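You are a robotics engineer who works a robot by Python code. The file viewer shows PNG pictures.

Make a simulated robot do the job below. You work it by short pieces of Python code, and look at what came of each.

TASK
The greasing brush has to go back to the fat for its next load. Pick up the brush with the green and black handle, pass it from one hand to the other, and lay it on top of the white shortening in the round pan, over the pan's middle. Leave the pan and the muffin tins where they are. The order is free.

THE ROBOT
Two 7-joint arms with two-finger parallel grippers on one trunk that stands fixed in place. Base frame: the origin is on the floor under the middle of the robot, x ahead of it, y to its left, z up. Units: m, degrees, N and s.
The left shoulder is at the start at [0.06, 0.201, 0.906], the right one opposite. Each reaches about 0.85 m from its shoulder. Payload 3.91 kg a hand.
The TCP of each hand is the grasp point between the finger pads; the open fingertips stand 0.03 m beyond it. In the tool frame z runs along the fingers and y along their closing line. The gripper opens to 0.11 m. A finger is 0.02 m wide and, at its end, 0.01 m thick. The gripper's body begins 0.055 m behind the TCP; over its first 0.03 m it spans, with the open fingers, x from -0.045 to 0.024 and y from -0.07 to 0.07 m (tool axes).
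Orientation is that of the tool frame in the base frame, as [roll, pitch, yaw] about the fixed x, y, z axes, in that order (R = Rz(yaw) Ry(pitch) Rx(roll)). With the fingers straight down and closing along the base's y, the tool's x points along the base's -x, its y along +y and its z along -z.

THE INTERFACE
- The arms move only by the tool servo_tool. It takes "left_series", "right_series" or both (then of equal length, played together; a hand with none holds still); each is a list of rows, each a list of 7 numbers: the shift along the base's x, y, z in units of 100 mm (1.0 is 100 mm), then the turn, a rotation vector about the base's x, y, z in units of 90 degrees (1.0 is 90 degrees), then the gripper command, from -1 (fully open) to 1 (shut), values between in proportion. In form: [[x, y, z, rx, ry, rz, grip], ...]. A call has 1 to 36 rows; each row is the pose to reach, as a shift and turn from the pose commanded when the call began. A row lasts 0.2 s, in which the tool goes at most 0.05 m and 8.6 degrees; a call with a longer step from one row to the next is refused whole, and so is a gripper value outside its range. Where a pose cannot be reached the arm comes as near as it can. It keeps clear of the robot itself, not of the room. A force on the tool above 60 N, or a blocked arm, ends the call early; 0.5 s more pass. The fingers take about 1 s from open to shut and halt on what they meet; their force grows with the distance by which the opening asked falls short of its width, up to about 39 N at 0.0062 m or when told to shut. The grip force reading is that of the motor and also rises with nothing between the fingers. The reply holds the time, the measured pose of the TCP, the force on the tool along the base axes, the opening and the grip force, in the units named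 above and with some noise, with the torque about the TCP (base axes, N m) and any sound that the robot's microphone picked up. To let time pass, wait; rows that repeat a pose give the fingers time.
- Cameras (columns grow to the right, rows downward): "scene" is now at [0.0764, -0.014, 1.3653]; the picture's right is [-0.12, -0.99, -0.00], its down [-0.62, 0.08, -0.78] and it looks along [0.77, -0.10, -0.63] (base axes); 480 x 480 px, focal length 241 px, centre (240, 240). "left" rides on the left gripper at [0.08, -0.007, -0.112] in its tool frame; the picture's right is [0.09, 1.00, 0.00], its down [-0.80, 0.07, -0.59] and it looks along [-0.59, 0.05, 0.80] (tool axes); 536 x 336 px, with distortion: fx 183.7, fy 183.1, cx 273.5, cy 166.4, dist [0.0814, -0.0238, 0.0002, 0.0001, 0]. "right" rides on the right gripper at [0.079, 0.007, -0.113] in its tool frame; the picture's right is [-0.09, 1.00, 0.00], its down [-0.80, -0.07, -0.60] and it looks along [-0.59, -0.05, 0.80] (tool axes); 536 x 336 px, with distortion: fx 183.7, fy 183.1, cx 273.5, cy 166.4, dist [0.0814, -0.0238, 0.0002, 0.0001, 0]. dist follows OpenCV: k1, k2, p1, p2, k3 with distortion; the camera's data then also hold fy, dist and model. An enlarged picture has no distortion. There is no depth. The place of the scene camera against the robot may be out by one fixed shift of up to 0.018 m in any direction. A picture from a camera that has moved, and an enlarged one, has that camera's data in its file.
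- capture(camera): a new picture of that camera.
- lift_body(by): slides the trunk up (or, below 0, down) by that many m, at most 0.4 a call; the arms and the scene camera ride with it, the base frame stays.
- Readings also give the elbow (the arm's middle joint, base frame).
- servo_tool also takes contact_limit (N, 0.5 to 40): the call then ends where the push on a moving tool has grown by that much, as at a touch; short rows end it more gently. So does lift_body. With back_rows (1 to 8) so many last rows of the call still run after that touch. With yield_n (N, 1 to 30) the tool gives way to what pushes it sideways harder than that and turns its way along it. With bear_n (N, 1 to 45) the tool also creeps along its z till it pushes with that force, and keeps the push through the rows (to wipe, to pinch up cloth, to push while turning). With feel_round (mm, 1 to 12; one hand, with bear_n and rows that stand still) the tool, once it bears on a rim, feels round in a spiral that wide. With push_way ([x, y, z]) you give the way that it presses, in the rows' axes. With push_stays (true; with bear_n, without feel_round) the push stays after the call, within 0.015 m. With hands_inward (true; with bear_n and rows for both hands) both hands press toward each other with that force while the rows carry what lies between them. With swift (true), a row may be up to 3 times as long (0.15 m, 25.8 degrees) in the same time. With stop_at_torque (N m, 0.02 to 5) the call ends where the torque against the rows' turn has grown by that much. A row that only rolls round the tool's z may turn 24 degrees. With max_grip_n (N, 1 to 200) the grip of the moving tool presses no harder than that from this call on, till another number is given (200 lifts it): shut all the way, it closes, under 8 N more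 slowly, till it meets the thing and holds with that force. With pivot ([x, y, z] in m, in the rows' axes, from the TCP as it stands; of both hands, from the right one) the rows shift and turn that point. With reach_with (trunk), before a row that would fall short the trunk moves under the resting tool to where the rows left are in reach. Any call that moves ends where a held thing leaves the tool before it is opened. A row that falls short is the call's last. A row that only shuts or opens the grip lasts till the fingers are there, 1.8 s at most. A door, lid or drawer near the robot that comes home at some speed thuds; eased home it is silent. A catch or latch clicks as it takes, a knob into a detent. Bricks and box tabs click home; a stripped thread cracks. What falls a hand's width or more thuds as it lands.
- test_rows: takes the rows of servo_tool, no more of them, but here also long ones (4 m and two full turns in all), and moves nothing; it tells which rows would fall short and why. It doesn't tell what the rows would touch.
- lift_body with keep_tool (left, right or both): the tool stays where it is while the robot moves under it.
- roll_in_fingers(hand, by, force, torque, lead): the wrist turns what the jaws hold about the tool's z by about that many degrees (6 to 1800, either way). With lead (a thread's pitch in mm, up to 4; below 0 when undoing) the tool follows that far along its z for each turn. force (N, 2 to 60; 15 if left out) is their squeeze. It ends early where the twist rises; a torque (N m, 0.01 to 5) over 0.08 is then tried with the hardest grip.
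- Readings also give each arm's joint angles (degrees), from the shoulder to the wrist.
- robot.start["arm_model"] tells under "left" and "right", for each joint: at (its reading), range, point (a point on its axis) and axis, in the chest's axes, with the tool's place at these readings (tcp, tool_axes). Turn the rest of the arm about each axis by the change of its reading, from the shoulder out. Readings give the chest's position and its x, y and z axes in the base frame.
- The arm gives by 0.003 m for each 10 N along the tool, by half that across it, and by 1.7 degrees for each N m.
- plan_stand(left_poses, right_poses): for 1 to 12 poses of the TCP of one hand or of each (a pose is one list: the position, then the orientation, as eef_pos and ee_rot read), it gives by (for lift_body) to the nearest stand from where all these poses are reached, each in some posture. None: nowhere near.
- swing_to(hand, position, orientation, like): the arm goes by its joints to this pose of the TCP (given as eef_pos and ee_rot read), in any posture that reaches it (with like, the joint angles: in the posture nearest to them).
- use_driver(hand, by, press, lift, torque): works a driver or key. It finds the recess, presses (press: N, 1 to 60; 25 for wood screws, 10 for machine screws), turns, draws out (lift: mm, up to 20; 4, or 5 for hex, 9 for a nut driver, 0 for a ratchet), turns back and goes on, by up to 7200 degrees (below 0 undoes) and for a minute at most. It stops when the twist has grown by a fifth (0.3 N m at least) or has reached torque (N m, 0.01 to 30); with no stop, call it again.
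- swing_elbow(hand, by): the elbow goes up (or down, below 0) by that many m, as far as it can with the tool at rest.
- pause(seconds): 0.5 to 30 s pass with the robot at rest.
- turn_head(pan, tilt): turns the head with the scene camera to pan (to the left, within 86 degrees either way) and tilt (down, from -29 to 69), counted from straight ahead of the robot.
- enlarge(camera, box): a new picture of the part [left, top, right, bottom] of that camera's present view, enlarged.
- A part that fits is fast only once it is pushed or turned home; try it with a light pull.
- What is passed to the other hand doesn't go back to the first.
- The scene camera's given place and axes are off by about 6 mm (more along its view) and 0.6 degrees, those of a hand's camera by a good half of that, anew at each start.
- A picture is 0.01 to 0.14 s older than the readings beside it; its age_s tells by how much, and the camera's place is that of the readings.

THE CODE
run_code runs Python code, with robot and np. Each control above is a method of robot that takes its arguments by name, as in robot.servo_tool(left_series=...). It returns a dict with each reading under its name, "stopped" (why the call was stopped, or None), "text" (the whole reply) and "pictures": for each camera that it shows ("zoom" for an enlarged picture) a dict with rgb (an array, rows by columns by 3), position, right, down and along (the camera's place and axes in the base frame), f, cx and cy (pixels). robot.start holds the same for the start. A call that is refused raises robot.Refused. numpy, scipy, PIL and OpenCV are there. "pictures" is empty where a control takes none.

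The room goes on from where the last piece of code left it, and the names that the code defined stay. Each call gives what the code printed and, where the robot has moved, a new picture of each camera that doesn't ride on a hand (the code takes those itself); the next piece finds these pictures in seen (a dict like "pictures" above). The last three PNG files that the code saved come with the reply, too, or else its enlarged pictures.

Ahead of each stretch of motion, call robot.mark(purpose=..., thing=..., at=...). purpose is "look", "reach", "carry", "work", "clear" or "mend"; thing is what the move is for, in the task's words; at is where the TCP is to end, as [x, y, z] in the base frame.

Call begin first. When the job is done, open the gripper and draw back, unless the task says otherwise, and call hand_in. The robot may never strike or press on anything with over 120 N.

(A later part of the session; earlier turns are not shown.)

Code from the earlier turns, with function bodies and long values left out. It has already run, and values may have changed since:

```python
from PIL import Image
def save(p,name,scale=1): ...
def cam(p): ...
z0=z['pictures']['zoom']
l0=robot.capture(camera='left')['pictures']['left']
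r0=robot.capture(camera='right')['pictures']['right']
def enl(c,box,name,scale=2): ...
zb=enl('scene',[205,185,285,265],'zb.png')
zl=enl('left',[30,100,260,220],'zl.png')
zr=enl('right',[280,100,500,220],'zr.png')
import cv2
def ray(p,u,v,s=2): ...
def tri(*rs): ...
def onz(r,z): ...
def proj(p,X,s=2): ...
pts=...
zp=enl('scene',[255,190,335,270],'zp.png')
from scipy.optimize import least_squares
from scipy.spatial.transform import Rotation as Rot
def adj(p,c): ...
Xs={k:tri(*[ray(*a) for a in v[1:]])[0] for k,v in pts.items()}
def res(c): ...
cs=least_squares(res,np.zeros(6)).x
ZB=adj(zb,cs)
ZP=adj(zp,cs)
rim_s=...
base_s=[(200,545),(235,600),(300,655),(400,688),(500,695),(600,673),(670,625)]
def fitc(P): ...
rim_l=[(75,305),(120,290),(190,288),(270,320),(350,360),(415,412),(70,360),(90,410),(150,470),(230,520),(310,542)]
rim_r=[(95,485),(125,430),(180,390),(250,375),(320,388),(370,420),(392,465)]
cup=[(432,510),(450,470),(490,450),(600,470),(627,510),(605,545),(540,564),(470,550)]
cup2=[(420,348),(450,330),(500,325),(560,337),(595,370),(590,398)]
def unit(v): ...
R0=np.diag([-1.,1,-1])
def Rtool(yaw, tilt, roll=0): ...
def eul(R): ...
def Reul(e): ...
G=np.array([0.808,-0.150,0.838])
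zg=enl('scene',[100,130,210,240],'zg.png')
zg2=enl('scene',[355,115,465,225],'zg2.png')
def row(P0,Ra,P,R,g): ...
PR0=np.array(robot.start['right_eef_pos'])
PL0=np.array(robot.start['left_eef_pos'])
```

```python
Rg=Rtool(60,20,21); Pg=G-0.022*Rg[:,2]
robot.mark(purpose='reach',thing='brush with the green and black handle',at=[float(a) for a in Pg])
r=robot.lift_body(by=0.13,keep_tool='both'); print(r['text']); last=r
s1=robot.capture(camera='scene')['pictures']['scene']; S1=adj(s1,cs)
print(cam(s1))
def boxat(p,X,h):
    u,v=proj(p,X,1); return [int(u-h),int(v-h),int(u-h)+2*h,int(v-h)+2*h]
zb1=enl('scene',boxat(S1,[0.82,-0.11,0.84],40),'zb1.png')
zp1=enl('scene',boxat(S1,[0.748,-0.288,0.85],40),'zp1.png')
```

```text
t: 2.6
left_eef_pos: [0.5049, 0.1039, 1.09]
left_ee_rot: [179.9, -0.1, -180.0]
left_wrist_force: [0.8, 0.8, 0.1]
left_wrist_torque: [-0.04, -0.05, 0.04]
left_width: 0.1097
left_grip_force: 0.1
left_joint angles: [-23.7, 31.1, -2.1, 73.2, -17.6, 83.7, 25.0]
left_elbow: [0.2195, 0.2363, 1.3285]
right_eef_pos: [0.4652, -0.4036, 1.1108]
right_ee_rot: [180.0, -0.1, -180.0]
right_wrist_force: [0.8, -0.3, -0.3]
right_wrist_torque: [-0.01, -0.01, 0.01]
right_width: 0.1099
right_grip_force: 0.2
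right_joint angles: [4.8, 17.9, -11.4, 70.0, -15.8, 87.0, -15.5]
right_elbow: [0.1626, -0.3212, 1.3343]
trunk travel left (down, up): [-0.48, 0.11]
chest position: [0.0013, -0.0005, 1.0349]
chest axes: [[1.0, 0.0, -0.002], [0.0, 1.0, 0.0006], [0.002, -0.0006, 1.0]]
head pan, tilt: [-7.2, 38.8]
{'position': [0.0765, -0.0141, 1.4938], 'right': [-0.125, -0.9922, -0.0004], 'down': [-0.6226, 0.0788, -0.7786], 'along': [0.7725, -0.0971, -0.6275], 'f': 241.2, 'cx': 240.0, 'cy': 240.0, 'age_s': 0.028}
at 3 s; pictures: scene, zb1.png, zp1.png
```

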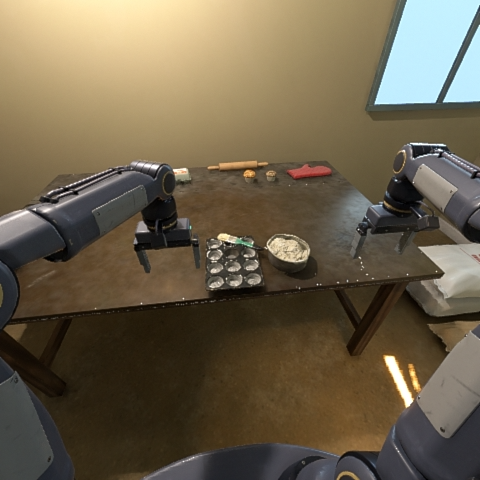

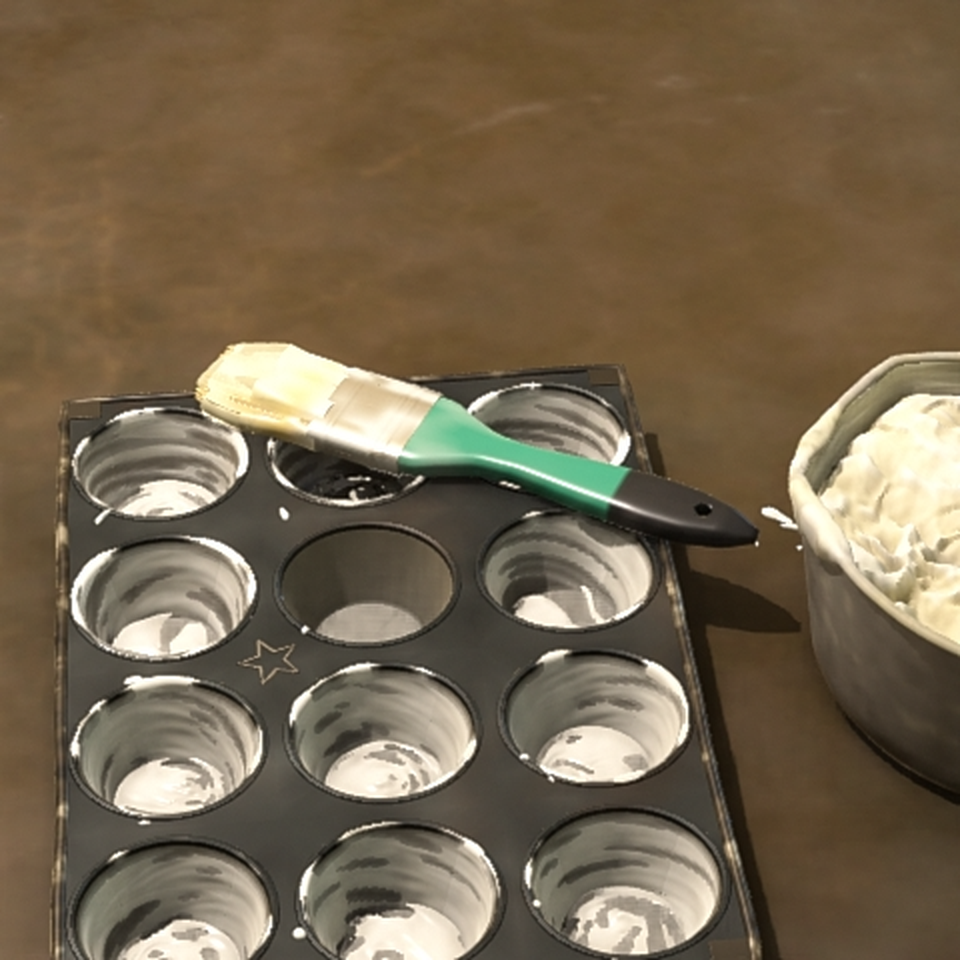

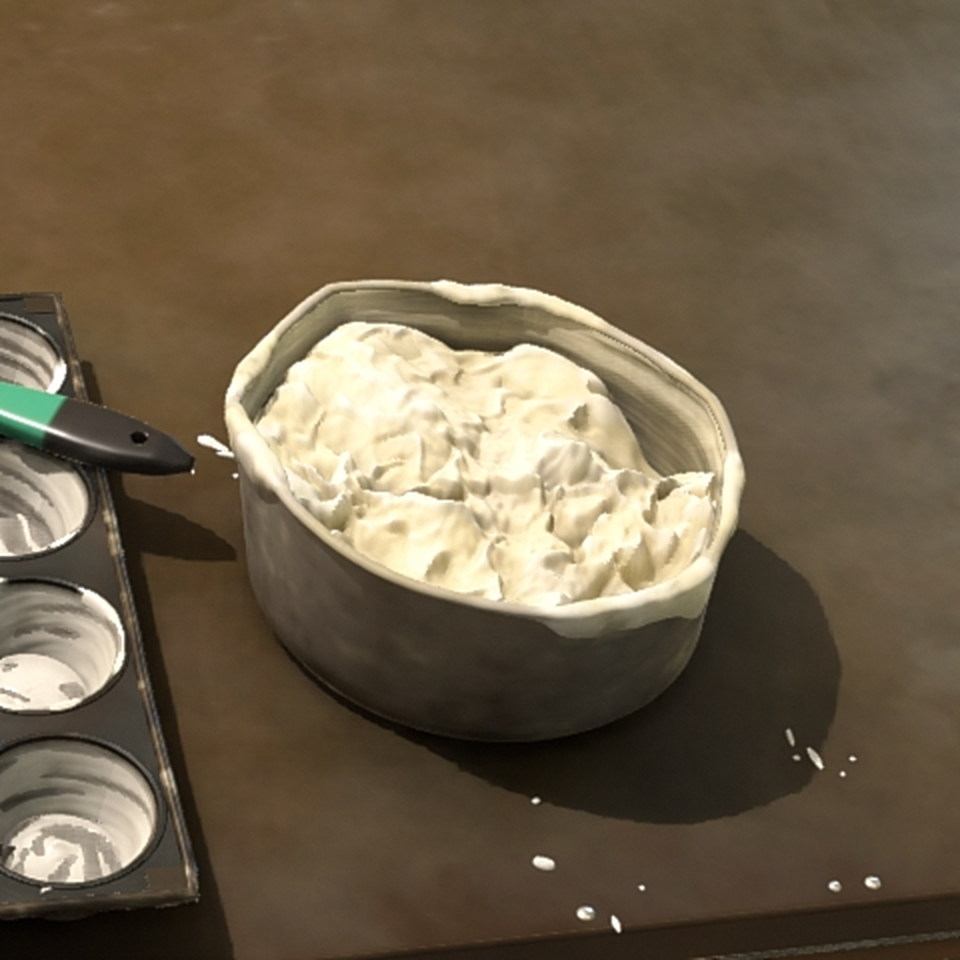

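```python
ZB1=adj(zb1,cs);ZP1=adj(zp1,cs)
for n,a,b in [('star',(ZB,201,593),(ZB1,269,660)),('drop',(ZB,233,859),(ZB1,299,933)),('drop far',(ZB,219,451),(ZB1,284,513)),('hole',(ZB,677,441),(ZB1,703,509)),('tip',(ZB,736,467),(ZB1,758,535)),('gb far',(ZB,592,403),(ZB1,629,469)),('gb near',(ZB,573,435),(ZB1,611,502)),('ferr far',(ZB,390,333),(ZB1,443,396)),('ferr near',(ZB,347,390),(ZB1,403,451)),('farR',(ZB,588,311),(ZB1,623,365)),('table drop',(ZP,523,815),(ZP1,543,862))]:
    print(n,tri(ray(*a),ray(*b)))
from scipy import ndimage as ndi
def projN(p,X):
    v=X-np.array(p['position']); d=v@np.array(p['along']); x=v@np.array(p['right'])/d; y=v@np.array(p['down'])/d
    fy=p['f']
    if 'dist' in p:
        k1,k2,p1,p2,k3=p['dist']; r2=x*x+y*y; c=1+k1*r2+k2*r2*r2; x=x*c;y=y*c; fy=p['fy']
    return (x*p['f']+p['cx']-0.5).astype(np.float32),(y*fy+p['cy']-0.5).astype(np.float32)
def grid(c,h,n):
    a=np.linspace(h,-h,n); XX,YY=np.meshgrid(c[0]+a,c[1]+a,indexing='ij'); return XX,YY
def ortho(p,XX,YY,Z):
    u,v=projN(p,np.stack([XX,YY,np.broadcast_to(Z,XX.shape)],-1))
    return cv2.remap(np.asarray(p['rgb']).astype(np.float32),u,v,cv2.INTER_CUBIC)
def sweep(views,pairs,XX,YY,zs,sig=5,s2=3):
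    C=[]
    for z in zs:
        I=[ortho(p,XX,YY,z).mean(-1) for p in views]
        I=[i-ndi.gaussian_filter(i,sig) for i in I]
        V=[ndi.gaussian_filter(i*i,sig)+4 for i in I]
        c=sum(ndi.gaussian_filter(I[a]*I[b],sig)/np.sqrt(V[a]*V[b]) for a,b in pairs)/len(pairs)
        C.append(ndi.gaussian_filter(c,s2))
    C=np.array(C); return zs[C.argmax(0)],C.max(0)
XX,YY=grid([0.748,-0.288],0.1,201)
zs=np.arange(0.80,0.91,0.001)
H,Cf=sweep([ZP,ZP1],[(0,1)],XX,YY,zs)
def showH(H,Cf,p,XX,YY,name,lo=0.84,hi=0.895,thr=0.5):
    col=cv2.applyColorMap((np.clip((H-lo)/(hi-lo),0,1)*255).astype(np.uint8),cv2.COLORMAP_TURBO)[...,::-1].copy(); col[Cf<thr]=0
    im=np.hstack([np.clip(ortho(p,XX,YY,H),0,255).astype(np.uint8),col]); Image.fromarray(im).resize((1400,700),Image.BICUBIC).save(name)
showH(H,Cf,ZP1,XX,YY,'h.png')
np.set_printoptions(linewidth=200)
print(np.round(YY[0,::10],3)); 
for i in range(0,201,10): print(round(XX[i,0],3),np.where(Cf[i,::10]>0.5,np.round((H[i,::10]-0.8)*1000),-1).astype(int))
```

```text
star (array([ 0.761 , -0.0297,  0.8224]), [0.0005, 0.0005])
drop (array([ 0.6433, -0.0305,  0.8219]), [0.0004, 0.0004])
drop far (array([ 0.8319, -0.0401,  0.8243]), [0.0004, 0.0004])
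hole (array([ 0.8025, -0.1829,  0.8368]), [0.0001, 0.0001])
tip (array([ 0.7898, -0.1995,  0.8343]), [0.0003, 0.0003])
gb far (array([ 0.8271, -0.1606,  0.8364]), [0.0008, 0.0008])
gb near (array([ 0.8118, -0.1518,  0.8352]), [0.0007, 0.0007])
ferr far (array([ 0.8729, -0.1006,  0.8383]), [0.0008, 0.0008])
ferr near (array([ 0.8557, -0.0843,  0.8284]), [0.0007, 0.0007])
farR (array([ 0.9015, -0.172 ,  0.8235]), [0.0002, 0.0002])
table drop (array([ 0.6385, -0.283 ,  0.7917]), [0.0001, 0.0001])
[-0.188 -0.198 -0.208 -0.218 -0.228 -0.238 -0.248 -0.258 -0.268 -0.278 -0.288 -0.298 -0.308 -0.318 -0.328 -0.338 -0.348 -0.358 -0.368 -0.378 -0.388]
0.848 [-1 -1 18 17 18 67 69 69 68 68 68 69 68 68 66 64 -1 -1 -1 -1 21]
0.838 [-1 -1 24  0 67 70 70 69 68 68 69 69 69 69 68 67 64 -1 -1 -1 -1]
0.828 [-1 -1 31 29 70 71 70 58 57 55 68 69 69 69 69 68 67 63 -1 -1 -1]
0.818 [33 40 37 71 71 71 59 58 57 52 48 46 46 51 51 68 68 66 -1 -1 -1]
0.808 [33 47 71 72 72 58 58 59 55 52 49 47 46 50 50 49 67 67 64 -1 -1]
0.798 [ 0 54 73 72 59 59 59 58 55 53 51 46 44 44 46 46 44 67 66 63 -1]
0.788 [ 0 75 74 73 59 57 55 52 56 54 50 44 44 46 47 45 36 67 67 65 60]
0.778 [77 80 78 63 61 57 54 52 53 51 47 44 44 50 49 46 64 67 67 66 62]
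0.768 [87 84 83 63 51 49 49 47 47 47 45 45 50 55 54 -1 63 55 66 66 63]
0.758 [91 89 89 59 53 51 48 48 47 49 47 47 55 50 48 -1 -1 56 65 65 31]
0.748 [98 97  4 61 56 51 47 47 48 52 46 45 60 52 51 47 44 63 63 63 36]
0.738 [104  -1  63  61   0  53  48  46  44  45  44  43  41  52  52  50  48  51  63  63  43]
0.728 [109  -1  63  62  60  56  52  48  47  45  44  44  43  50  50  48  50  57  57  52  51]
0.718 [-1 -1 65 63 61 59 55 53 50 47 46 46 46 49 49 50 59 62 62 59 -1]
0.708 [-1 -1 68 64 63 62 60 57 54 53 52 50 51 53 53 53 65 68 67 -1 -1]
0.698 [-1 -1 -1 67 64 64 63 61 60 -1 56 -1 59 58 58 61 13 73 75 -1 -1]
0.688 [87 -1 -1 -1 67 65 64 63 62 62 60  0  0  0  2 65 63 86 -1 -1 -1]
0.678 [92 -1 -1 -1 71 67 65 65 64 65 65 67  0 66 67 69 82 94  0  0 20]
0.668 [ 92  -1  -1  -1  -1  73  69  67  66  66  68  68  68  58  71  72 103  -1   0  22  20]
0.658 [ -1  -1  -1  -1  -1  -1  75  72  70  69   0  70  63  64  87  95 109  -1   0  23  20]
0.648 [ -1  -1  -1  -1  -1  -1  -1  78  75   0   0   0  69 101 101  98  -1   0   0  26  23]
at 3 s; pictures: h.png
```

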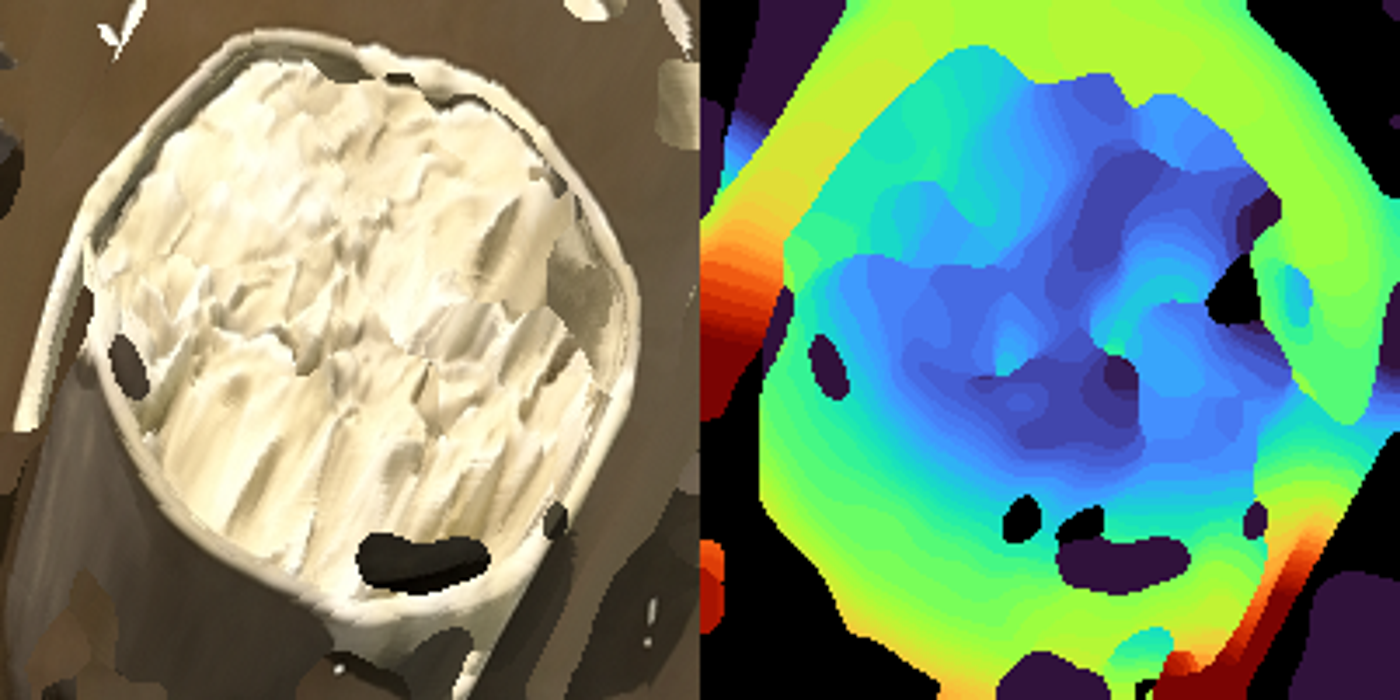

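```python
from scipy.interpolate import PchipInterpolator, CubicSpline
from scipy.spatial.transform import RotationSpline
cmd={'left':[PL0.copy(),R0.copy(),-1.],'right':[PR0.copy(),R0.copy(),-1.]}
def gw(w): return 1-2*w/0.11
def curve(hand,wps):
    P=np.array([cmd[hand][0]]+[w[0] for w in wps]); R=Rot.from_matrix([cmd[hand][1]]+[w[1] for w in wps]); g=np.array([cmd[hand][2]]+[w[2] for w in wps])
    d=np.maximum(np.linalg.norm(np.diff(P,axis=0),axis=1)/0.04,np.degrees((R[1:]*R[:-1].inv()).magnitude())/8)+1e-6
    s=np.r_[0,np.cumsum(d)]/d.sum()
    fp=CubicSpline(s,P,bc_type='natural'); fg=PchipInterpolator(s,g)
    Q=R.as_quat()
    for i in range(1,len(Q)):
        if Q[i]@Q[i-1]<0: Q[i]*=-1
    fq=CubicSpline(s,Q,bc_type='natural')
    return lambda t:(fp(t),Rot.from_quat(fq(t)).as_matrix(),float(np.clip(fg(t),-1,1)))
def ease(n):
    k=min(3,max(1,n//3)); v=np.array([min(1,(i+1)/(k+1),(n-i)/(k+1)) for i in range(n)]); return np.cumsum(v)/v.sum()
def plan(n=None,step=0.04,ang=8.2,**hw):
    cv={h:curve(h,w) for h,w in hw.items()}
    for m in ([n] if n else range(2,37)):
        out={h:[c(t) for t in ease(m)] for h,c in cv.items()}; ok=True
        for h,L in out.items():
            LL=[cmd[h]]+L
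            for a,b in zip(LL,LL[1:]):
                if np.linalg.norm(a[0]-b[0])>step or np.degrees(Rot.from_matrix(b[1]@a[1].T).magnitude())>ang: ok=False
        if ok: break
    return out
def rows(pl): return {h+'_series':[row(cmd[h][0],cmd[h][1],*q) for q in L] for h,L in pl.items()}
def test(pl): return robot.test_rows(**rows(pl))['text']
def go(pl,**kw):
    global last
    last=robot.servo_tool(**rows(pl),**kw)
    for h,L in pl.items():
        if last['stopped']: cmd[h]=[np.array(last[h+'_eef_pos']),Reul(last[h+'_ee_rot']),L[-1][2]]
        else: cmd[h]=list(L[-1])
        print(h,'target',L[-1][0],eul(L[-1][1]),'rows',len(L))
    print(last['text']); return last
Ppre=Pg-0.06*Rg[:,2]
Rm=(Rot.from_rotvec(Rot.from_matrix(Rg@R0.T).as_rotvec()*0.75).as_matrix())@R0
Pm=np.array([0.705,-0.245,0.99])
print('cam',Pm+Rm@[0.079,0.007,-0.113],Ppre)
pl=plan(right=[(Pm,Rm,gw(0.075))]); print(test(pl))
robot.mark(purpose='reach',thing='brush with the green and black handle',at=[float(a) for a in Pg])
go(pl)
r1=robot.capture(camera='right')['pictures']['right']; save(r1,'r1.png',2); print(cam(r1))
```

```text
cam [ 0.609  -0.3031  1.0704] [ 0.7701 -0.1605  0.9099]
every row is in reach
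right target [ 0.705 -0.245  0.99 ] [-165.4032   16.6572 -130.4919] rows 11
t: 5.8
left_eef_pos: [0.5049, 0.1044, 1.0905]
left_ee_rot: [179.9, -0.1, -180.0]
left_wrist_force: [0.7, -0.3, 0.0]
left_wrist_torque: [-0.02, -0.01, 0.0]
left_width: 0.1097
left_grip_force: 0.1
left_joint angles: [-23.7, 31.0, -2.1, 73.3, -17.6, 83.7, 25.0]
left_elbow: [0.2167, 0.2349, 1.3307]
right_eef_pos: [0.7038, -0.2453, 0.9926]
right_ee_rot: [-165.5, 16.9, -130.7]
right_wrist_force: [-0.3, -0.1, 0.8]
right_wrist_torque: [0.0, 0.0, 0.01]
right_width: 0.0749
right_grip_force: 0.1
right_joint angles: [0.5, 50.1, 1.5, 50.8, -20.2, 57.8, -43.3]
right_elbow: [0.3204, -0.2774, 1.2397]
right joints allow a turn about the tool's z of: [240.0, -140.0]
trunk travel left (down, up): [-0.48, 0.11]
chest position: [0.0031, -0.0001, 1.0341]
chest axes: [[1.0, 0.0, -0.0025], [0.0, 1.0, 0.0003], [0.0025, -0.0003, 1.0]]
head pan, tilt: [-7.2, 38.8]
{'position': [0.6099, -0.302, 1.0702], 'right': [-0.6286, 0.7477, -0.2139], 'down': [0.3257, 0.5028, 0.8006], 'along': [0.7062, 0.4336, -0.5596], 'f': 183.7, 'cx': 273.5, 'cy': 166.4, 'fy': 183.1, 'dist': [0.0814, -0.0238, 0.0002, 0.0001, 0.0], 'model': 'radial', 'age_s': 0.04}
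at 6 s; pictures: scene, r1.png
```

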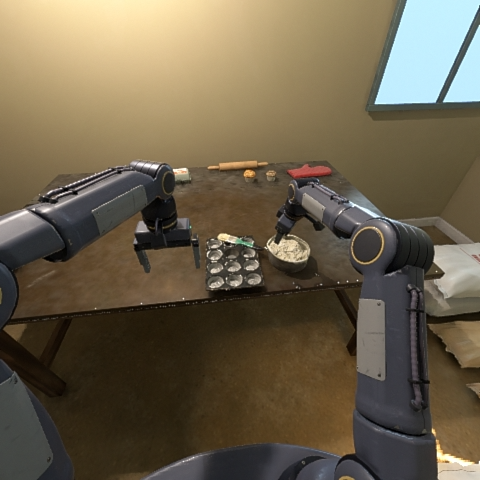

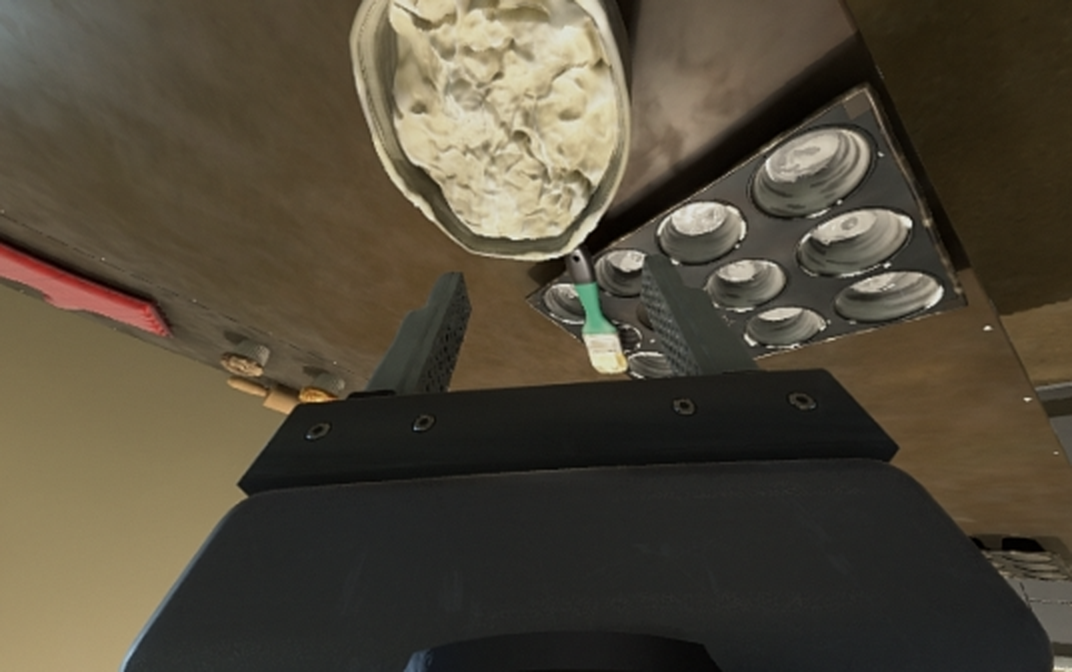

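```python
r1b=enl('right',[240,115,360,195],'r1b.png')
r1p=enl('right',[140,0,360,138],'r1p.png')
r1t=enl('right',[260,30,520,195],'r1t.png')
for p in (r1b,r1p,r1t): print(cam(p),p['rgb'].shape)
```

```text
{'position': [0.6099, -0.302, 1.0702], 'right': [-0.6286, 0.7477, -0.2139], 'down': [0.3257, 0.5028, 0.8006], 'along': [0.7062, 0.4336, -0.5596], 'f': 763.6, 'cx': 160.5, 'cy': 212.8, 'age_s': 0.04} (332, 536, 3)
{'position': [0.6099, -0.302, 1.0702], 'right': [-0.6286, 0.7477, -0.2139], 'down': [0.3257, 0.5028, 0.8006], 'along': [0.7062, 0.4336, -0.5596], 'f': 460.4, 'cx': 323.1, 'cy': 400.0, 'age_s': 0.04} (332, 536, 3)
{'position': [0.6099, -0.302, 1.0702], 'right': [-0.6286, 0.7477, -0.2139], 'down': [0.3257, 0.5028, 0.8006], 'along': [0.7062, 0.4336, -0.5596], 'f': 379.2, 'cx': 43.4, 'cy': 272.7, 'age_s': 0.04} (332, 536, 3)
at 6 s; pictures: r1b.png, r1p.png, r1t.png
```

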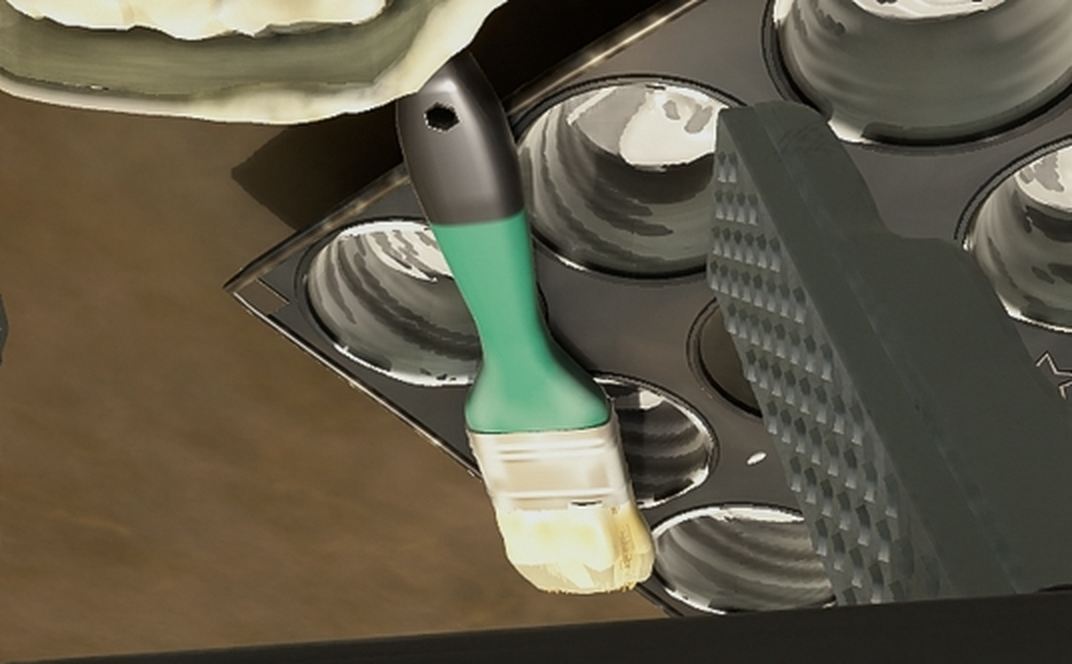

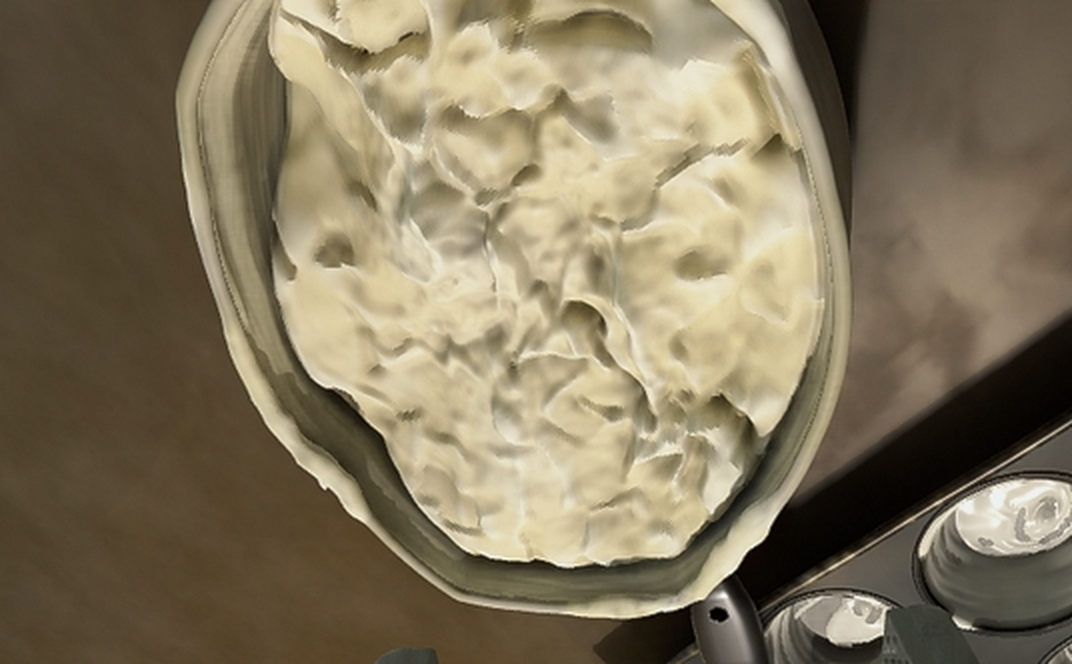

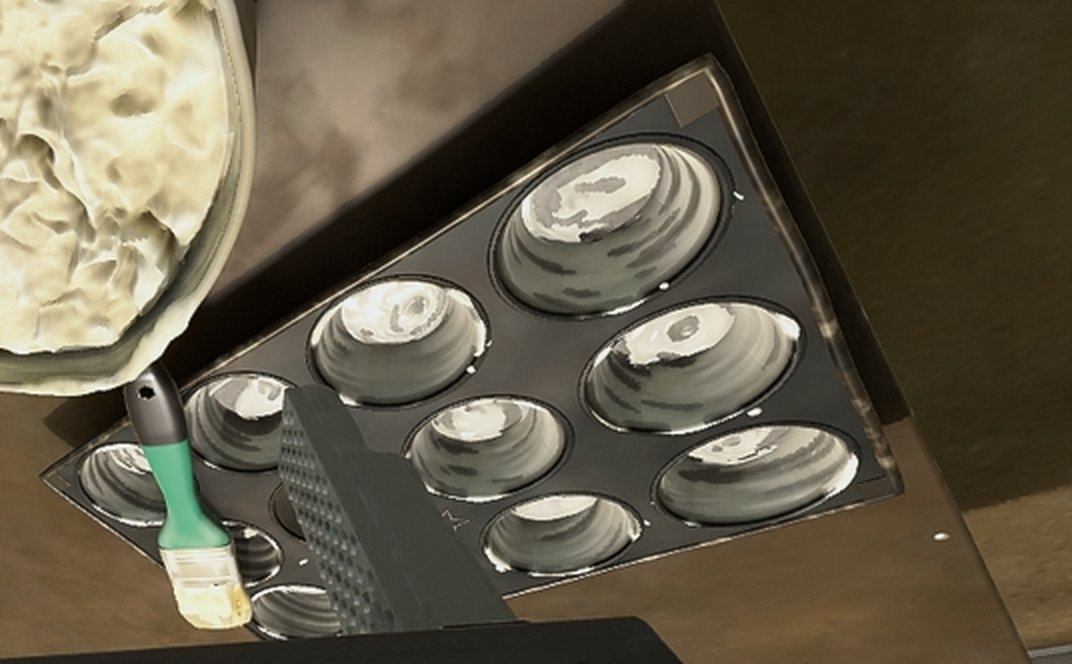

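```python
def tp(rd,h,v): return np.array(rd[h+'_eef_pos'])+Reul(rd[h+'_ee_rot'])@np.array(v)
rd1=last
for sx in (0.01,-0.01):
    print(proj(zr,tp(robot.start,'right',[sx,0.055,0.03])),proj(zl,tp(robot.start,'left',[sx,-0.055,0.03])),proj(r1b,tp(rd1,'right',[sx,0.0375,0.03])))
    print(' scene',[proj(adj(zg,cs),tp(robot.start,'left',[sx,sy,0.03])) for sy in(0.055,-0.055)],[proj(adj(zg2,cs),tp(robot.start,'right',[sx,sy,0.03])) for sy in(0.055,-0.055)])
V={'z0':(z0,'S','s0'),'zb':(zb,'S','s0'),'zp':(zp,'S','s0'),'zb1':(zb1,'S','s1'),'zp1':(zp1,'S','s1'),'zl':(zl,'L','l0'),'zr':(zr,'R','r0'),'r1b':(r1b,'R','r1'),'r1t':(r1t,'R','r1'),'r1p':(r1p,'R','r1')}
OB={'star':[('zb',201,593),('zl',844,416),('zr',709,423),('zb1',269,660)],
'nearR':[('zb',744,893),('zl',497,139),('zr',521,198),('zp1',197,898),('r1t',712,55)],
'nearL':[('z0',80,644),('zl',980,188),('zr',990,171),('r1t',902,493)],
'tindrop':[('zb',233,859),('zl',821,226),('zr',802,233),('zb1',299,933),('r1t',755,412)],
'tindrop2':[('zb',219,451),('zb1',284,513),('r1b',757,458)],
'tindrop3':[('zb',494,828),('zb1',536,903),('r1t',664,286),('zr',641,249)],
'tindrop4':[('zb',481,685),('zb1',524,757),('r1t',470,370)],
'tindrop5':[('zb',577,886),('zp1',45,889),('r1t',739,195),('zl',604,163)],
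'farR':[('zb',588,311),('zb1',623,365),('r1b',224,289)],
'td1':[('zp',523,815),('zp1',543,862),('zl',284,141),('zr',248,230)],
'td2':[('zp',570,864),('zp1',585,913),('zl',247,96),('zr',236,193)],
'td3':[('zp',885,833),('zp1',872,882),('zl',30,80),('zr',49,209)],
'hole':[('zb',677,441),('zb1',703,509),('r1b',440,117)],
'gb far':[('zb',592,403),('zb1',629,469),('r1b',432,223)],
'ferr far':[('zb',390,333),('zb1',443,396),('r1b',470,431)],
'rimcorner':[('zp',285,220),('zp1',330,285),('r1p',450,603)],
}
def adjc(p,c):
    A=np.array([p['right'],p['down'],p['along']]).T
    return adj(p,np.r_[A@c[:3],A@c[3:]])
def BA():
    global CAL,VIEW,PT
    cams=['S','L','R']; views=sorted({v[2] for v in V.values()}); names=list(OB)
    X0=np.array([tri(*[ray(V[o[0]][0],*o[1:]) for o in OB[n]])[0] for n in names])
    def un(x): return dict(zip(cams,x[:18].reshape(3,6))),dict(zip(views,x[18:18+6*len(views)].reshape(-1,6))),dict(zip(names,x[18+6*len(views):].reshape(-1,3)))
    def f(x):
        C,W,X=un(x); r=[]
        PV={k:adjc(v[0],C[v[1]]+W[v[2]]) for k,v in V.items()}
        for n in names:
            for o in OB[n]: r+=list((proj(PV[o[0]],X[n])-o[1:])/2.0)
        r+=list(C['S'][:3]/0.01)+list(C['S'][3:]/np.radians(0.4))
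        for c in 'LR': r+=list(C[c][:3]/0.002)+list(C[c][3:]/np.radians(0.25))
        for w in W.values(): r+=list(w[:3]/0.0005)+list(w[3:]/np.radians(0.06))
        zt=[X[n][2] for n in names if n.startswith('tindrop')]; r+=list((np.array(zt)-np.mean(zt))/0.0007)
        return np.array(r)
    sol=least_squares(f,np.r_[np.zeros(18+6*len(views)),X0.ravel()],loss='soft_l1',x_scale=0.001)
    CAL,VIEW,PT=un(sol.x); print('rms',np.sqrt(np.mean(sol.fun**2)),np.abs(sol.fun).max())
    for c in cams: print(c,CAL[c][:3],np.degrees(CAL[c][3:]))
    for n in names: print(n,PT[n])
BA()
def C_(k): v=V[k]; return adjc(v[0],CAL[v[1]]+VIEW.get(v[2],0))
XX,YY=grid([0.748,-0.288],0.1,201)
H,Cf=sweep([C_('zp'),C_('zp1'),C_('r1p'),C_('zl')],[(0,1),(1,2),(0,2),(1,3),(2,3)],XX,YY,np.arange(0.83,0.89,0.001),sig=3,s2=2)
showH(H,Cf,C_('r1p'),XX,YY,'h.png',lo=0.84,hi=0.885,thr=0.3)
print(np.round(YY[0,::10],3)); 
for i in range(0,201,10): print(round(XX[i,0],3),np.where(Cf[i,::10]>0.3,np.round((H[i,::10]-0.8)*1000),-1).astype(int))
X2,Y2=grid([0.83,-0.11],0.12,720)
Image.fromarray(np.clip(np.hstack([ortho(C_('r1b'),X2,Y2,0.843),ortho(C_('zb1'),X2,Y2,0.843)]),0,255).astype(np.uint8)).save('o.png')
```

```text
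[298.3059 148.9908] [817.6533 181.2121] [691.0194 105.7947]
 scene [array([302.9675, 862.7823]), array([770.3463, 830.8586])] [array([196.797 , 874.3247]), array([614.6187, 845.2584])]
[284.6283 257.6412] [830.6171 282.8007] [680.5677 279.7536]
 scene [array([320.1719, 814.554 ]), array([773.609 , 784.5465])] [array([151.5649, 830.2696]), array([558.2729, 802.9325])]
rms 0.3872122981348536 1.532848246627302
S [-0.007   0.0066 -0.0055] [-0.6131  0.1412 -0.2043]
L [ 0.0002  0.0012 -0.0001] [-0.1757  0.0939  0.2256]
R [-0.0002  0.0002  0.0006] [-0.062  -0.0855 -0.128 ]
star [ 0.7521 -0.0287  0.8288]
nearR [ 0.6067 -0.1625  0.8281]
nearL [0.6131 0.0439 0.8265]
tindrop [ 0.6367 -0.029   0.8283]
tindrop2 [ 0.8245 -0.0389  0.8287]
tindrop3 [ 0.6392 -0.1005  0.8286]
tindrop4 [ 0.6996 -0.1054  0.8286]
tindrop5 [ 0.6143 -0.119   0.8286]
farR [ 0.8902 -0.1691  0.83  ]
td1 [ 0.6285 -0.2778  0.8014]
td2 [ 0.6082 -0.2849  0.8008]
td3 [ 0.6086 -0.3757  0.8016]
hole [ 0.7949 -0.1806  0.8412]
gb far [ 0.8207 -0.1589  0.8394]
ferr far [ 0.8684 -0.0993  0.8402]
rimcorner [ 0.8344 -0.2537  0.8706]
[-0.188 -0.198 -0.208 -0.218 -0.228 -0.238 -0.248 -0.258 -0.268 -0.278 -0.288 -0.298 -0.308 -0.318 -0.328 -0.338 -0.348 -0.358 -0.368 -0.378 -0.388]
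0.848 [-1 -1 -1 -1 -1 -1 -1 -1 -1 -1 -1 -1 -1 -1 -1 -1 -1 -1 -1 -1 -1]
0.838 [-1 -1 -1 -1 -1 66 69 73 73 73 -1 71 -1 -1 -1 -1 -1 -1 -1 -1 -1]
0.828 [-1 -1 -1 -1 67 69 69 62 74 73 76 76 75 75 -1 -1 -1 -1 -1 -1 -1]
0.818 [-1 -1 -1 68 70 70 65 63 61 74 72 74 53 80 77 74 -1 -1 -1 -1 -1]
0.808 [-1 -1 47 71 71 59 60 63 60 56 52 49 77 76 76 77 73 -1 -1 -1 -1]
0.798 [-1 -1 70 70 60 60 63 64 59 57 51 49 48 59 58 76 75 -1 -1 -1 -1]
0.788 [-1 70 70 72 61 55 60 62 60 57 55 49 49 49 48 55 76 75 -1 -1 -1]
0.778 [-1 70 70 61 56 54 58 63 61 58 53 49 49 49 48 45 43 75 73 -1 -1]
0.768 [-1 -1 71 54 55 53 57 55 56 56 50 49 34 -1 49 46 69 75 74 -1 34]
0.758 [-1 -1 70 -1 55 55 51 49 52 53 51 50 59 -1 -1 -1 62 60 75 -1 -1]
0.748 [-1 -1 70 -1 58 55 52 53 52 53 50 57 57 56 -1 -1 -1 61 75 -1 -1]
0.738 [-1 -1 70 -1 57 55 49 53 -1 -1 49 53 55 59 59 54 31 74 74 -1 -1]
0.728 [-1 -1 71 71 -1 -1 50 50 56 51 48 49 50 54 55 53 53 61 74 -1 -1]
0.718 [-1 -1 74 71 -1 -1 -1 49 48 51 49 50 49 51 56 56 -1 72 73 -1 -1]
0.708 [-1 -1 77 71 -1 -1 -1 -1 49 49 53 52 49 52 49 -1 -1 73 -1 -1 -1]
0.698 [-1 -1 -1 71 71 -1 64 -1 -1 -1 50 -1 57 62 -1 -1 72 72 -1 -1 -1]
0.688 [-1 -1 -1 -1 71 70 65 66 -1 -1 57 -1 -1 -1 -1 72 71 -1 -1 -1 -1]
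0.678 [-1 -1 -1 -1 76 70 70 71 59 60 61 -1 -1 -1 72 72 -1 -1 -1 -1 -1]
0.668 [-1 -1 -1 -1 -1 76 71 71 71 72 72 -1 72 72 -1 -1 -1 -1 -1 -1 -1]
0.658 [-1 -1 -1 -1 -1 -1 -1 -1 74 73 73 -1 -1 -1 -1 -1 -1 -1 -1 -1 -1]
0.648 [-1 -1 -1 66 -1 -1 90 90 -1 -1 -1 -1 -1 -1 -1 -1 -1 -1 -1 -1 -1]
at 6 s; pictures: h.png, o.png
```

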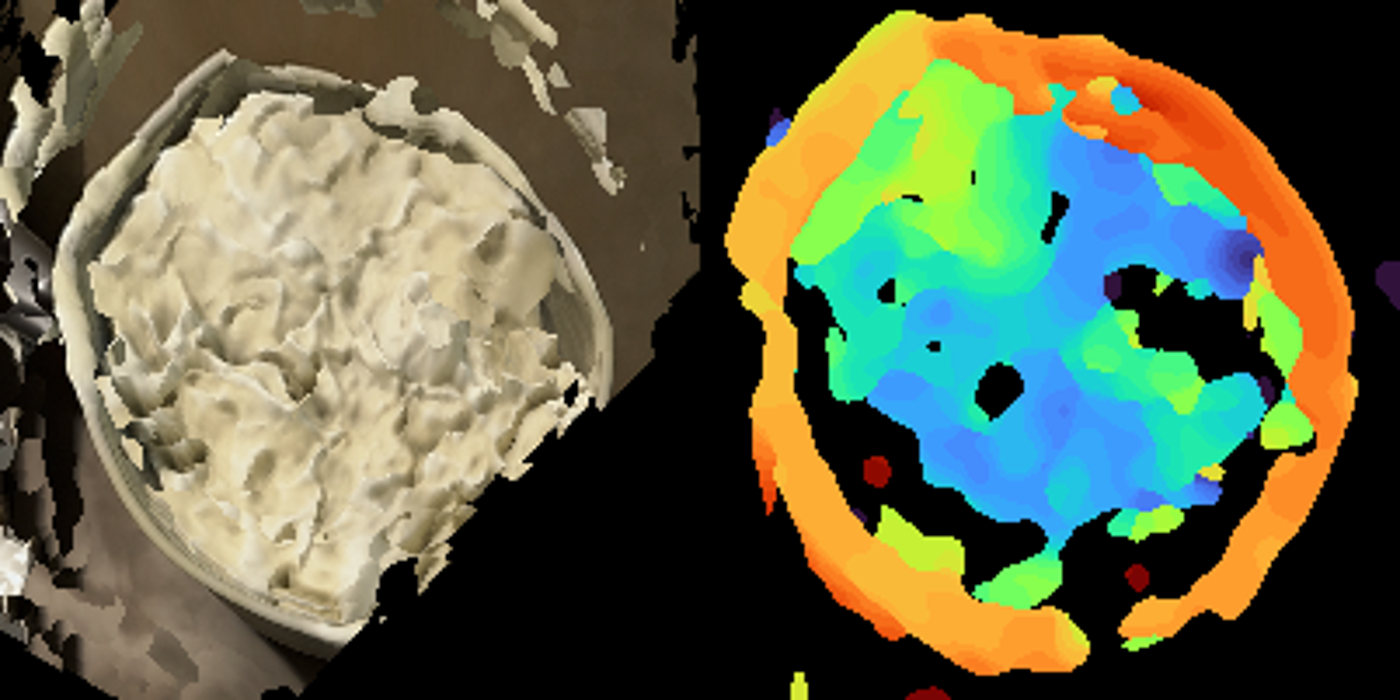

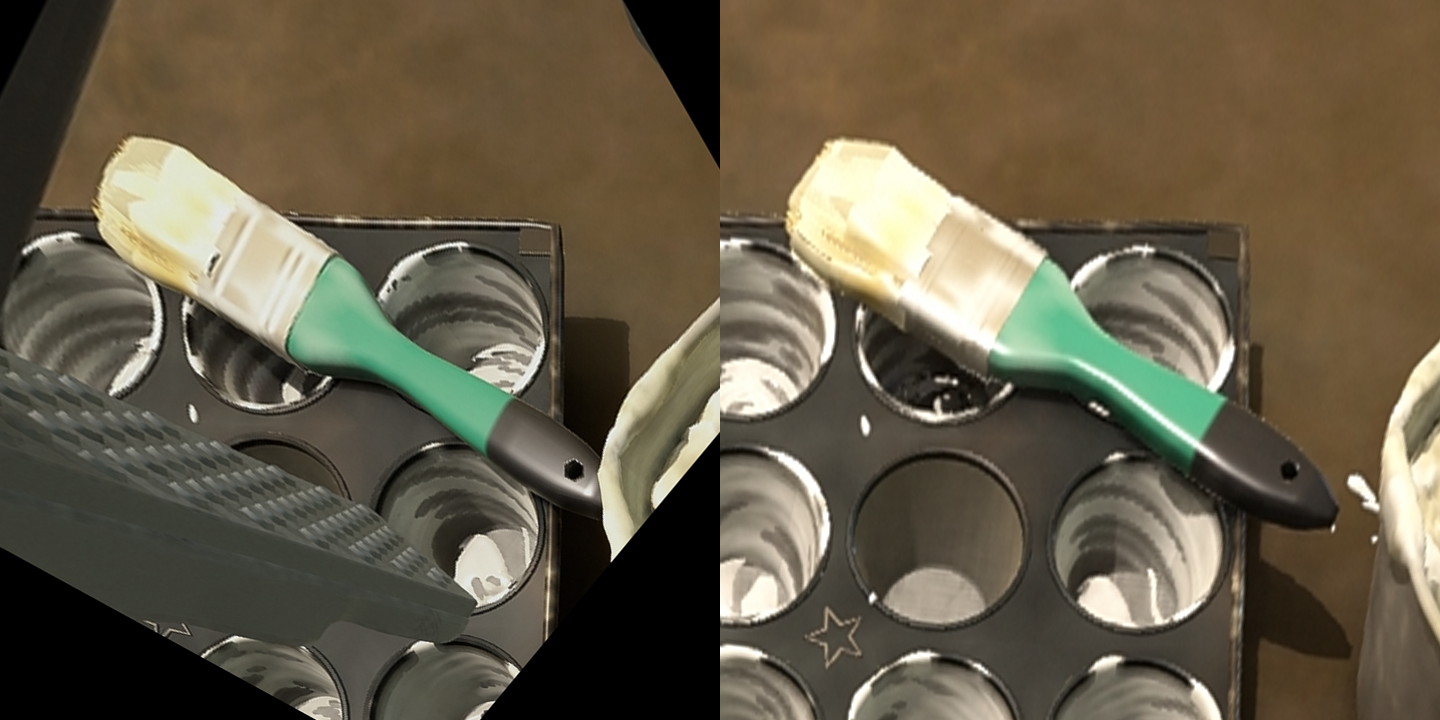

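```python
r1f=enl('right',[210,115,350,200],'r1f.png')
l1f=enl('left',[185,100,365,200],'l1f.png')
for sy in (-1,1):
  for sx in (0.01,-0.01):
    print(sy,sx,proj(r1f,tp(rd1,'right',[sx,sy*0.0375,0.03])),proj(l1f,tp(rd1,'left',[sx,sy*0.055,0.03])))
```

```text
-1 0.01 [134.5649 157.967 ] [139.0263 209.5393]
-1 -0.01 [174.7111 312.1964] [154.7259 332.7402]
1 0.01 [831.6216 101.773 ] [916.9402 273.527 ]
1 -0.01 [821.8817 263.8855] [878.2811 388.108 ]
at 6 s; pictures: r1f.png, l1f.png
```

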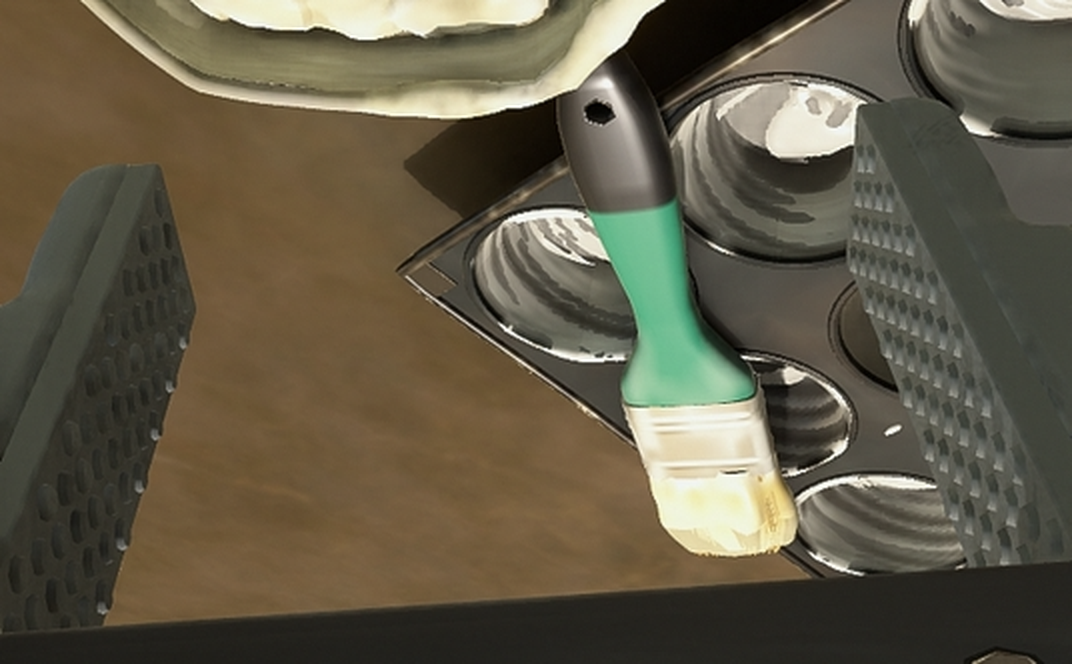

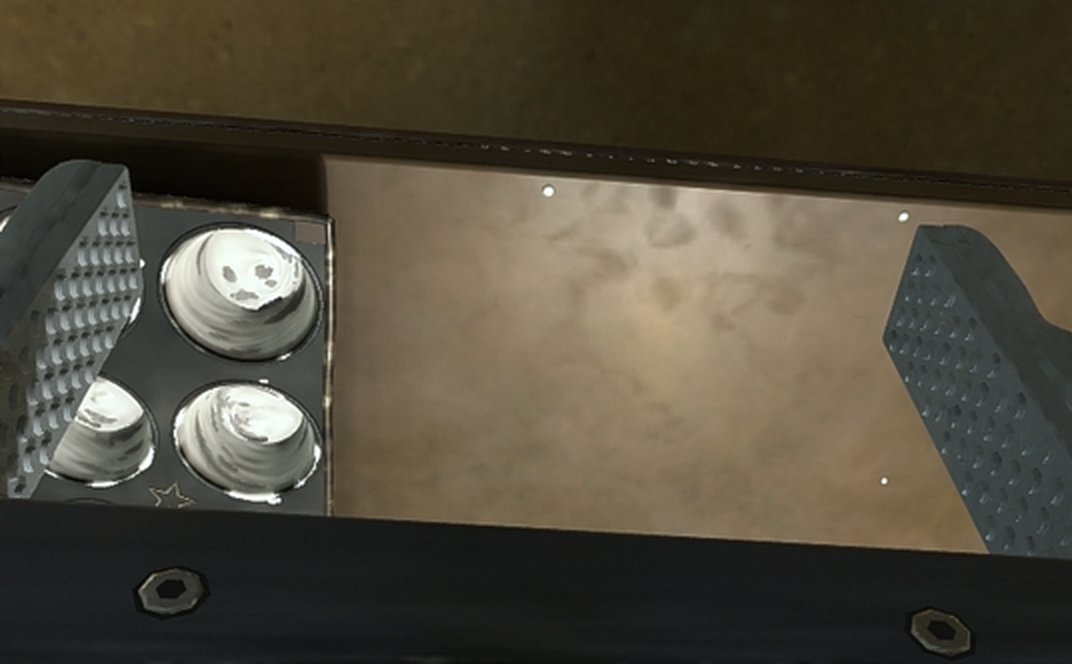

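```python
c=robot.capture(camera='right'); print(c['text'], list(c.keys()))
def Acam(p): return np.array([p['right'],p['down'],p['along']]).T
MOUNT={'left':(np.array([0.08,-0.007,-0.112]),R0.T@Acam(l0)),'right':(np.array([0.079,0.007,-0.113]),R0.T@Acam(r0))}
def toolpose(p,h):
    R=Acam(p)@MOUNT[h][1].T; return np.array(p['position'])-R@MOUNT[h][0],R
for p,h in((l0,'left'),(l1f,'left'),(r0,'right'),(r1f,'right'),(c['pictures']['right'],'right')):
    P,R=toolpose(p,h); print(h,P,eul(R))
V['r1f']=(r1f,'R','r1');V['l1f']=(l1f,'L','l1')
OB['star'].append(('l1f',171,497));OB['nearL'].append(('l1f',334,217))
FT=[('r1f','right',0.0749,[(-1,1,160,165),(-1,-1,196,308),(1,1,857,105),(1,-1,846,262)]),('l1f','left',0.1097,[(-1,1,126,165),(-1,-1,143,285),(1,1,920,225),(1,-1,882,340)]),
    ('zr','right',0.1099,[(1,1,325,156),(1,-1,312,262)]),('zl','left',0.1097,[(-1,1,808,146),(-1,-1,821,250)])]
def BA():
    global CAL,VIEW,PT
    cams=['S','L','R']; views=sorted({v[2] for v in V.values()}); names=list(OB)
    X0=np.array([tri(*[ray(V[o[0]][0],*o[1:]) for o in OB[n]])[0] for n in names])
    def un(x): return dict(zip(cams,x[:18].reshape(3,6))),dict(zip(views,x[18:18+6*len(views)].reshape(-1,6))),dict(zip(names,x[18+6*len(views):-3].reshape(-1,3)))
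    def f(x):
        C,W,X=un(x); r=[]; e=x[-3:]
        PV={k:adjc(v[0],C[v[1]]+W[v[2]]) for k,v in V.items()}
        for n in names:
            for o in OB[n]: r+=list((proj(PV[o[0]],X[n])-o[1:])/2.0)
        for k,h,w,L in FT:
            P,R=toolpose(V[k][0],h); q=adjc(V[k][0],C[V[k][1]])
            for sy,sx,u,v in L: r+=list((proj(q,P+R@[sx*(0.01+e[0]),sy*(w/2+e[1]),0.03+e[2]])-[u,v])/4)
        r+=list(e/0.001)
        r+=list(C['S'][:3]/0.01)+list(C['S'][3:]/np.radians(0.5))
        for c in 'LR': r+=list(C[c][:3]/0.003)+list(C[c][3:]/np.radians(0.35))
        for w in W.values(): r+=list(w[:3]/0.0007)+list(w[3:]/np.radians(0.08))
        zt=[X[n][2] for n in names if n.startswith('tindrop')]; r+=list((np.array(zt)-np.mean(zt))/0.0007)
        return np.array(r)
    sol=least_squares(f,np.r_[np.zeros(18+6*len(views)),X0.ravel(),0,0,0],loss='soft_l1',x_scale=0.001)
    CAL,VIEW,PT=un(sol.x); print('rms',np.sqrt(np.mean(sol.fun**2)),np.abs(sol.fun).max(),sol.x[-3:])
    for c in cams: print(c,CAL[c][:3],np.degrees(CAL[c][3:]))
    for n in names: print(n,PT[n])
BA()
zt=np.mean([PT[n][2] for n in PT if n.startswith('tindrop')]); za=(zt+PT['hole'][2])/2+0.0005
q=C_('r1b')
for n,a,b in(('hole',(396,120),(503,112)),('gb',(430,222),(525,208)),('neck',(481,340),(547,328)),('ferr',(467,425),(613,415)),('ferr2',(495,510),(636,500))):
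    A=onz(ray(q,*a),za);B=onz(ray(q,*b),za); print(n,(A+B)/2,np.linalg.norm(A-B))
print('tip',onz(ray(C_('zb1'),758,535),za),'end',onz(ray(C_('zb1'),207,370),za+0.004),onz(ray(q,590,593),za+0.004))
print('cup',fitc([onz(ray(C_('zb'),*a),zt) for a in cup]),fitc([onz(ray(C_('zb'),*a),zt) for a in cup2]))
```

```text
taken ['stopped', 'text', 'taken', 'pictures']
left [0.5033 0.1035 1.09  ] [180.   0. 180.]
left [0.5031 0.1037 1.0902] [179.9832  -0.0582 179.9988]
right [ 0.4665 -0.4029  1.1111] [-180.    0. -180.]
right [ 0.7063 -0.2439  0.9903] [-165.3872   16.9405 -130.664 ]
right [ 0.7063 -0.2439  0.9903] [-165.3872   16.9405 -130.664 ]
rms 0.38272945710708484 1.557098453173216 [-0.0003  0.0007 -0.    ]
S [-0.0073  0.0045 -0.0061] [-0.6611  0.2258 -0.0646]
L [-0.0003  0.0047  0.0006] [-0.0666  0.049   0.4481]
R [-0.0027 -0.0003  0.001 ] [-0.1334 -0.0339  0.0409]
star [ 0.7539 -0.0298  0.829 ]
nearR [ 0.6083 -0.1636  0.8278]
nearL [0.6149 0.0434 0.8268]
tindrop [ 0.6384 -0.0298  0.8283]
tindrop2 [ 0.8264 -0.0402  0.8288]
tindrop3 [ 0.6409 -0.1015  0.8285]
tindrop4 [ 0.7013 -0.1065  0.8286]
tindrop5 [ 0.6159 -0.1199  0.8285]
farR [ 0.8916 -0.1708  0.8302]
td1 [ 0.6297 -0.2792  0.8009]
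td2 [ 0.6093 -0.2862  0.8004]
td3 [ 0.6094 -0.3773  0.8011]
hole [ 0.7965 -0.1821  0.8411]
gb far [ 0.8224 -0.1604  0.8395]
ferr far [ 0.8702 -0.1008  0.8403]
rimcorner [ 0.8356 -0.2555  0.8706]
hole [ 0.7993 -0.1782  0.8353] 0.023098663815022437
gb [ 0.8156 -0.1537  0.8353] 0.02259712625826595
neck [ 0.8378 -0.1189  0.8353] 0.01759819121725612
ferr [ 0.857  -0.0899  0.8353] 0.03952523586849015
ferr2 [ 0.8785 -0.0566  0.8353] 0.04130635911617314
tip [ 0.7879 -0.1996  0.8353] end [ 0.8965 -0.0182  0.8393] [ 0.8995 -0.0216  0.8393]
cup (array([ 0.7863, -0.1339]), np.float64(0.03046095552940273), np.float64(0.0005037616243650982)) (array([ 0.8575, -0.1356]), np.float64(0.03176355946720264), np.float64(0.0003797278976326208))
at 6 s; pictures: none, as the robot has not moved
```

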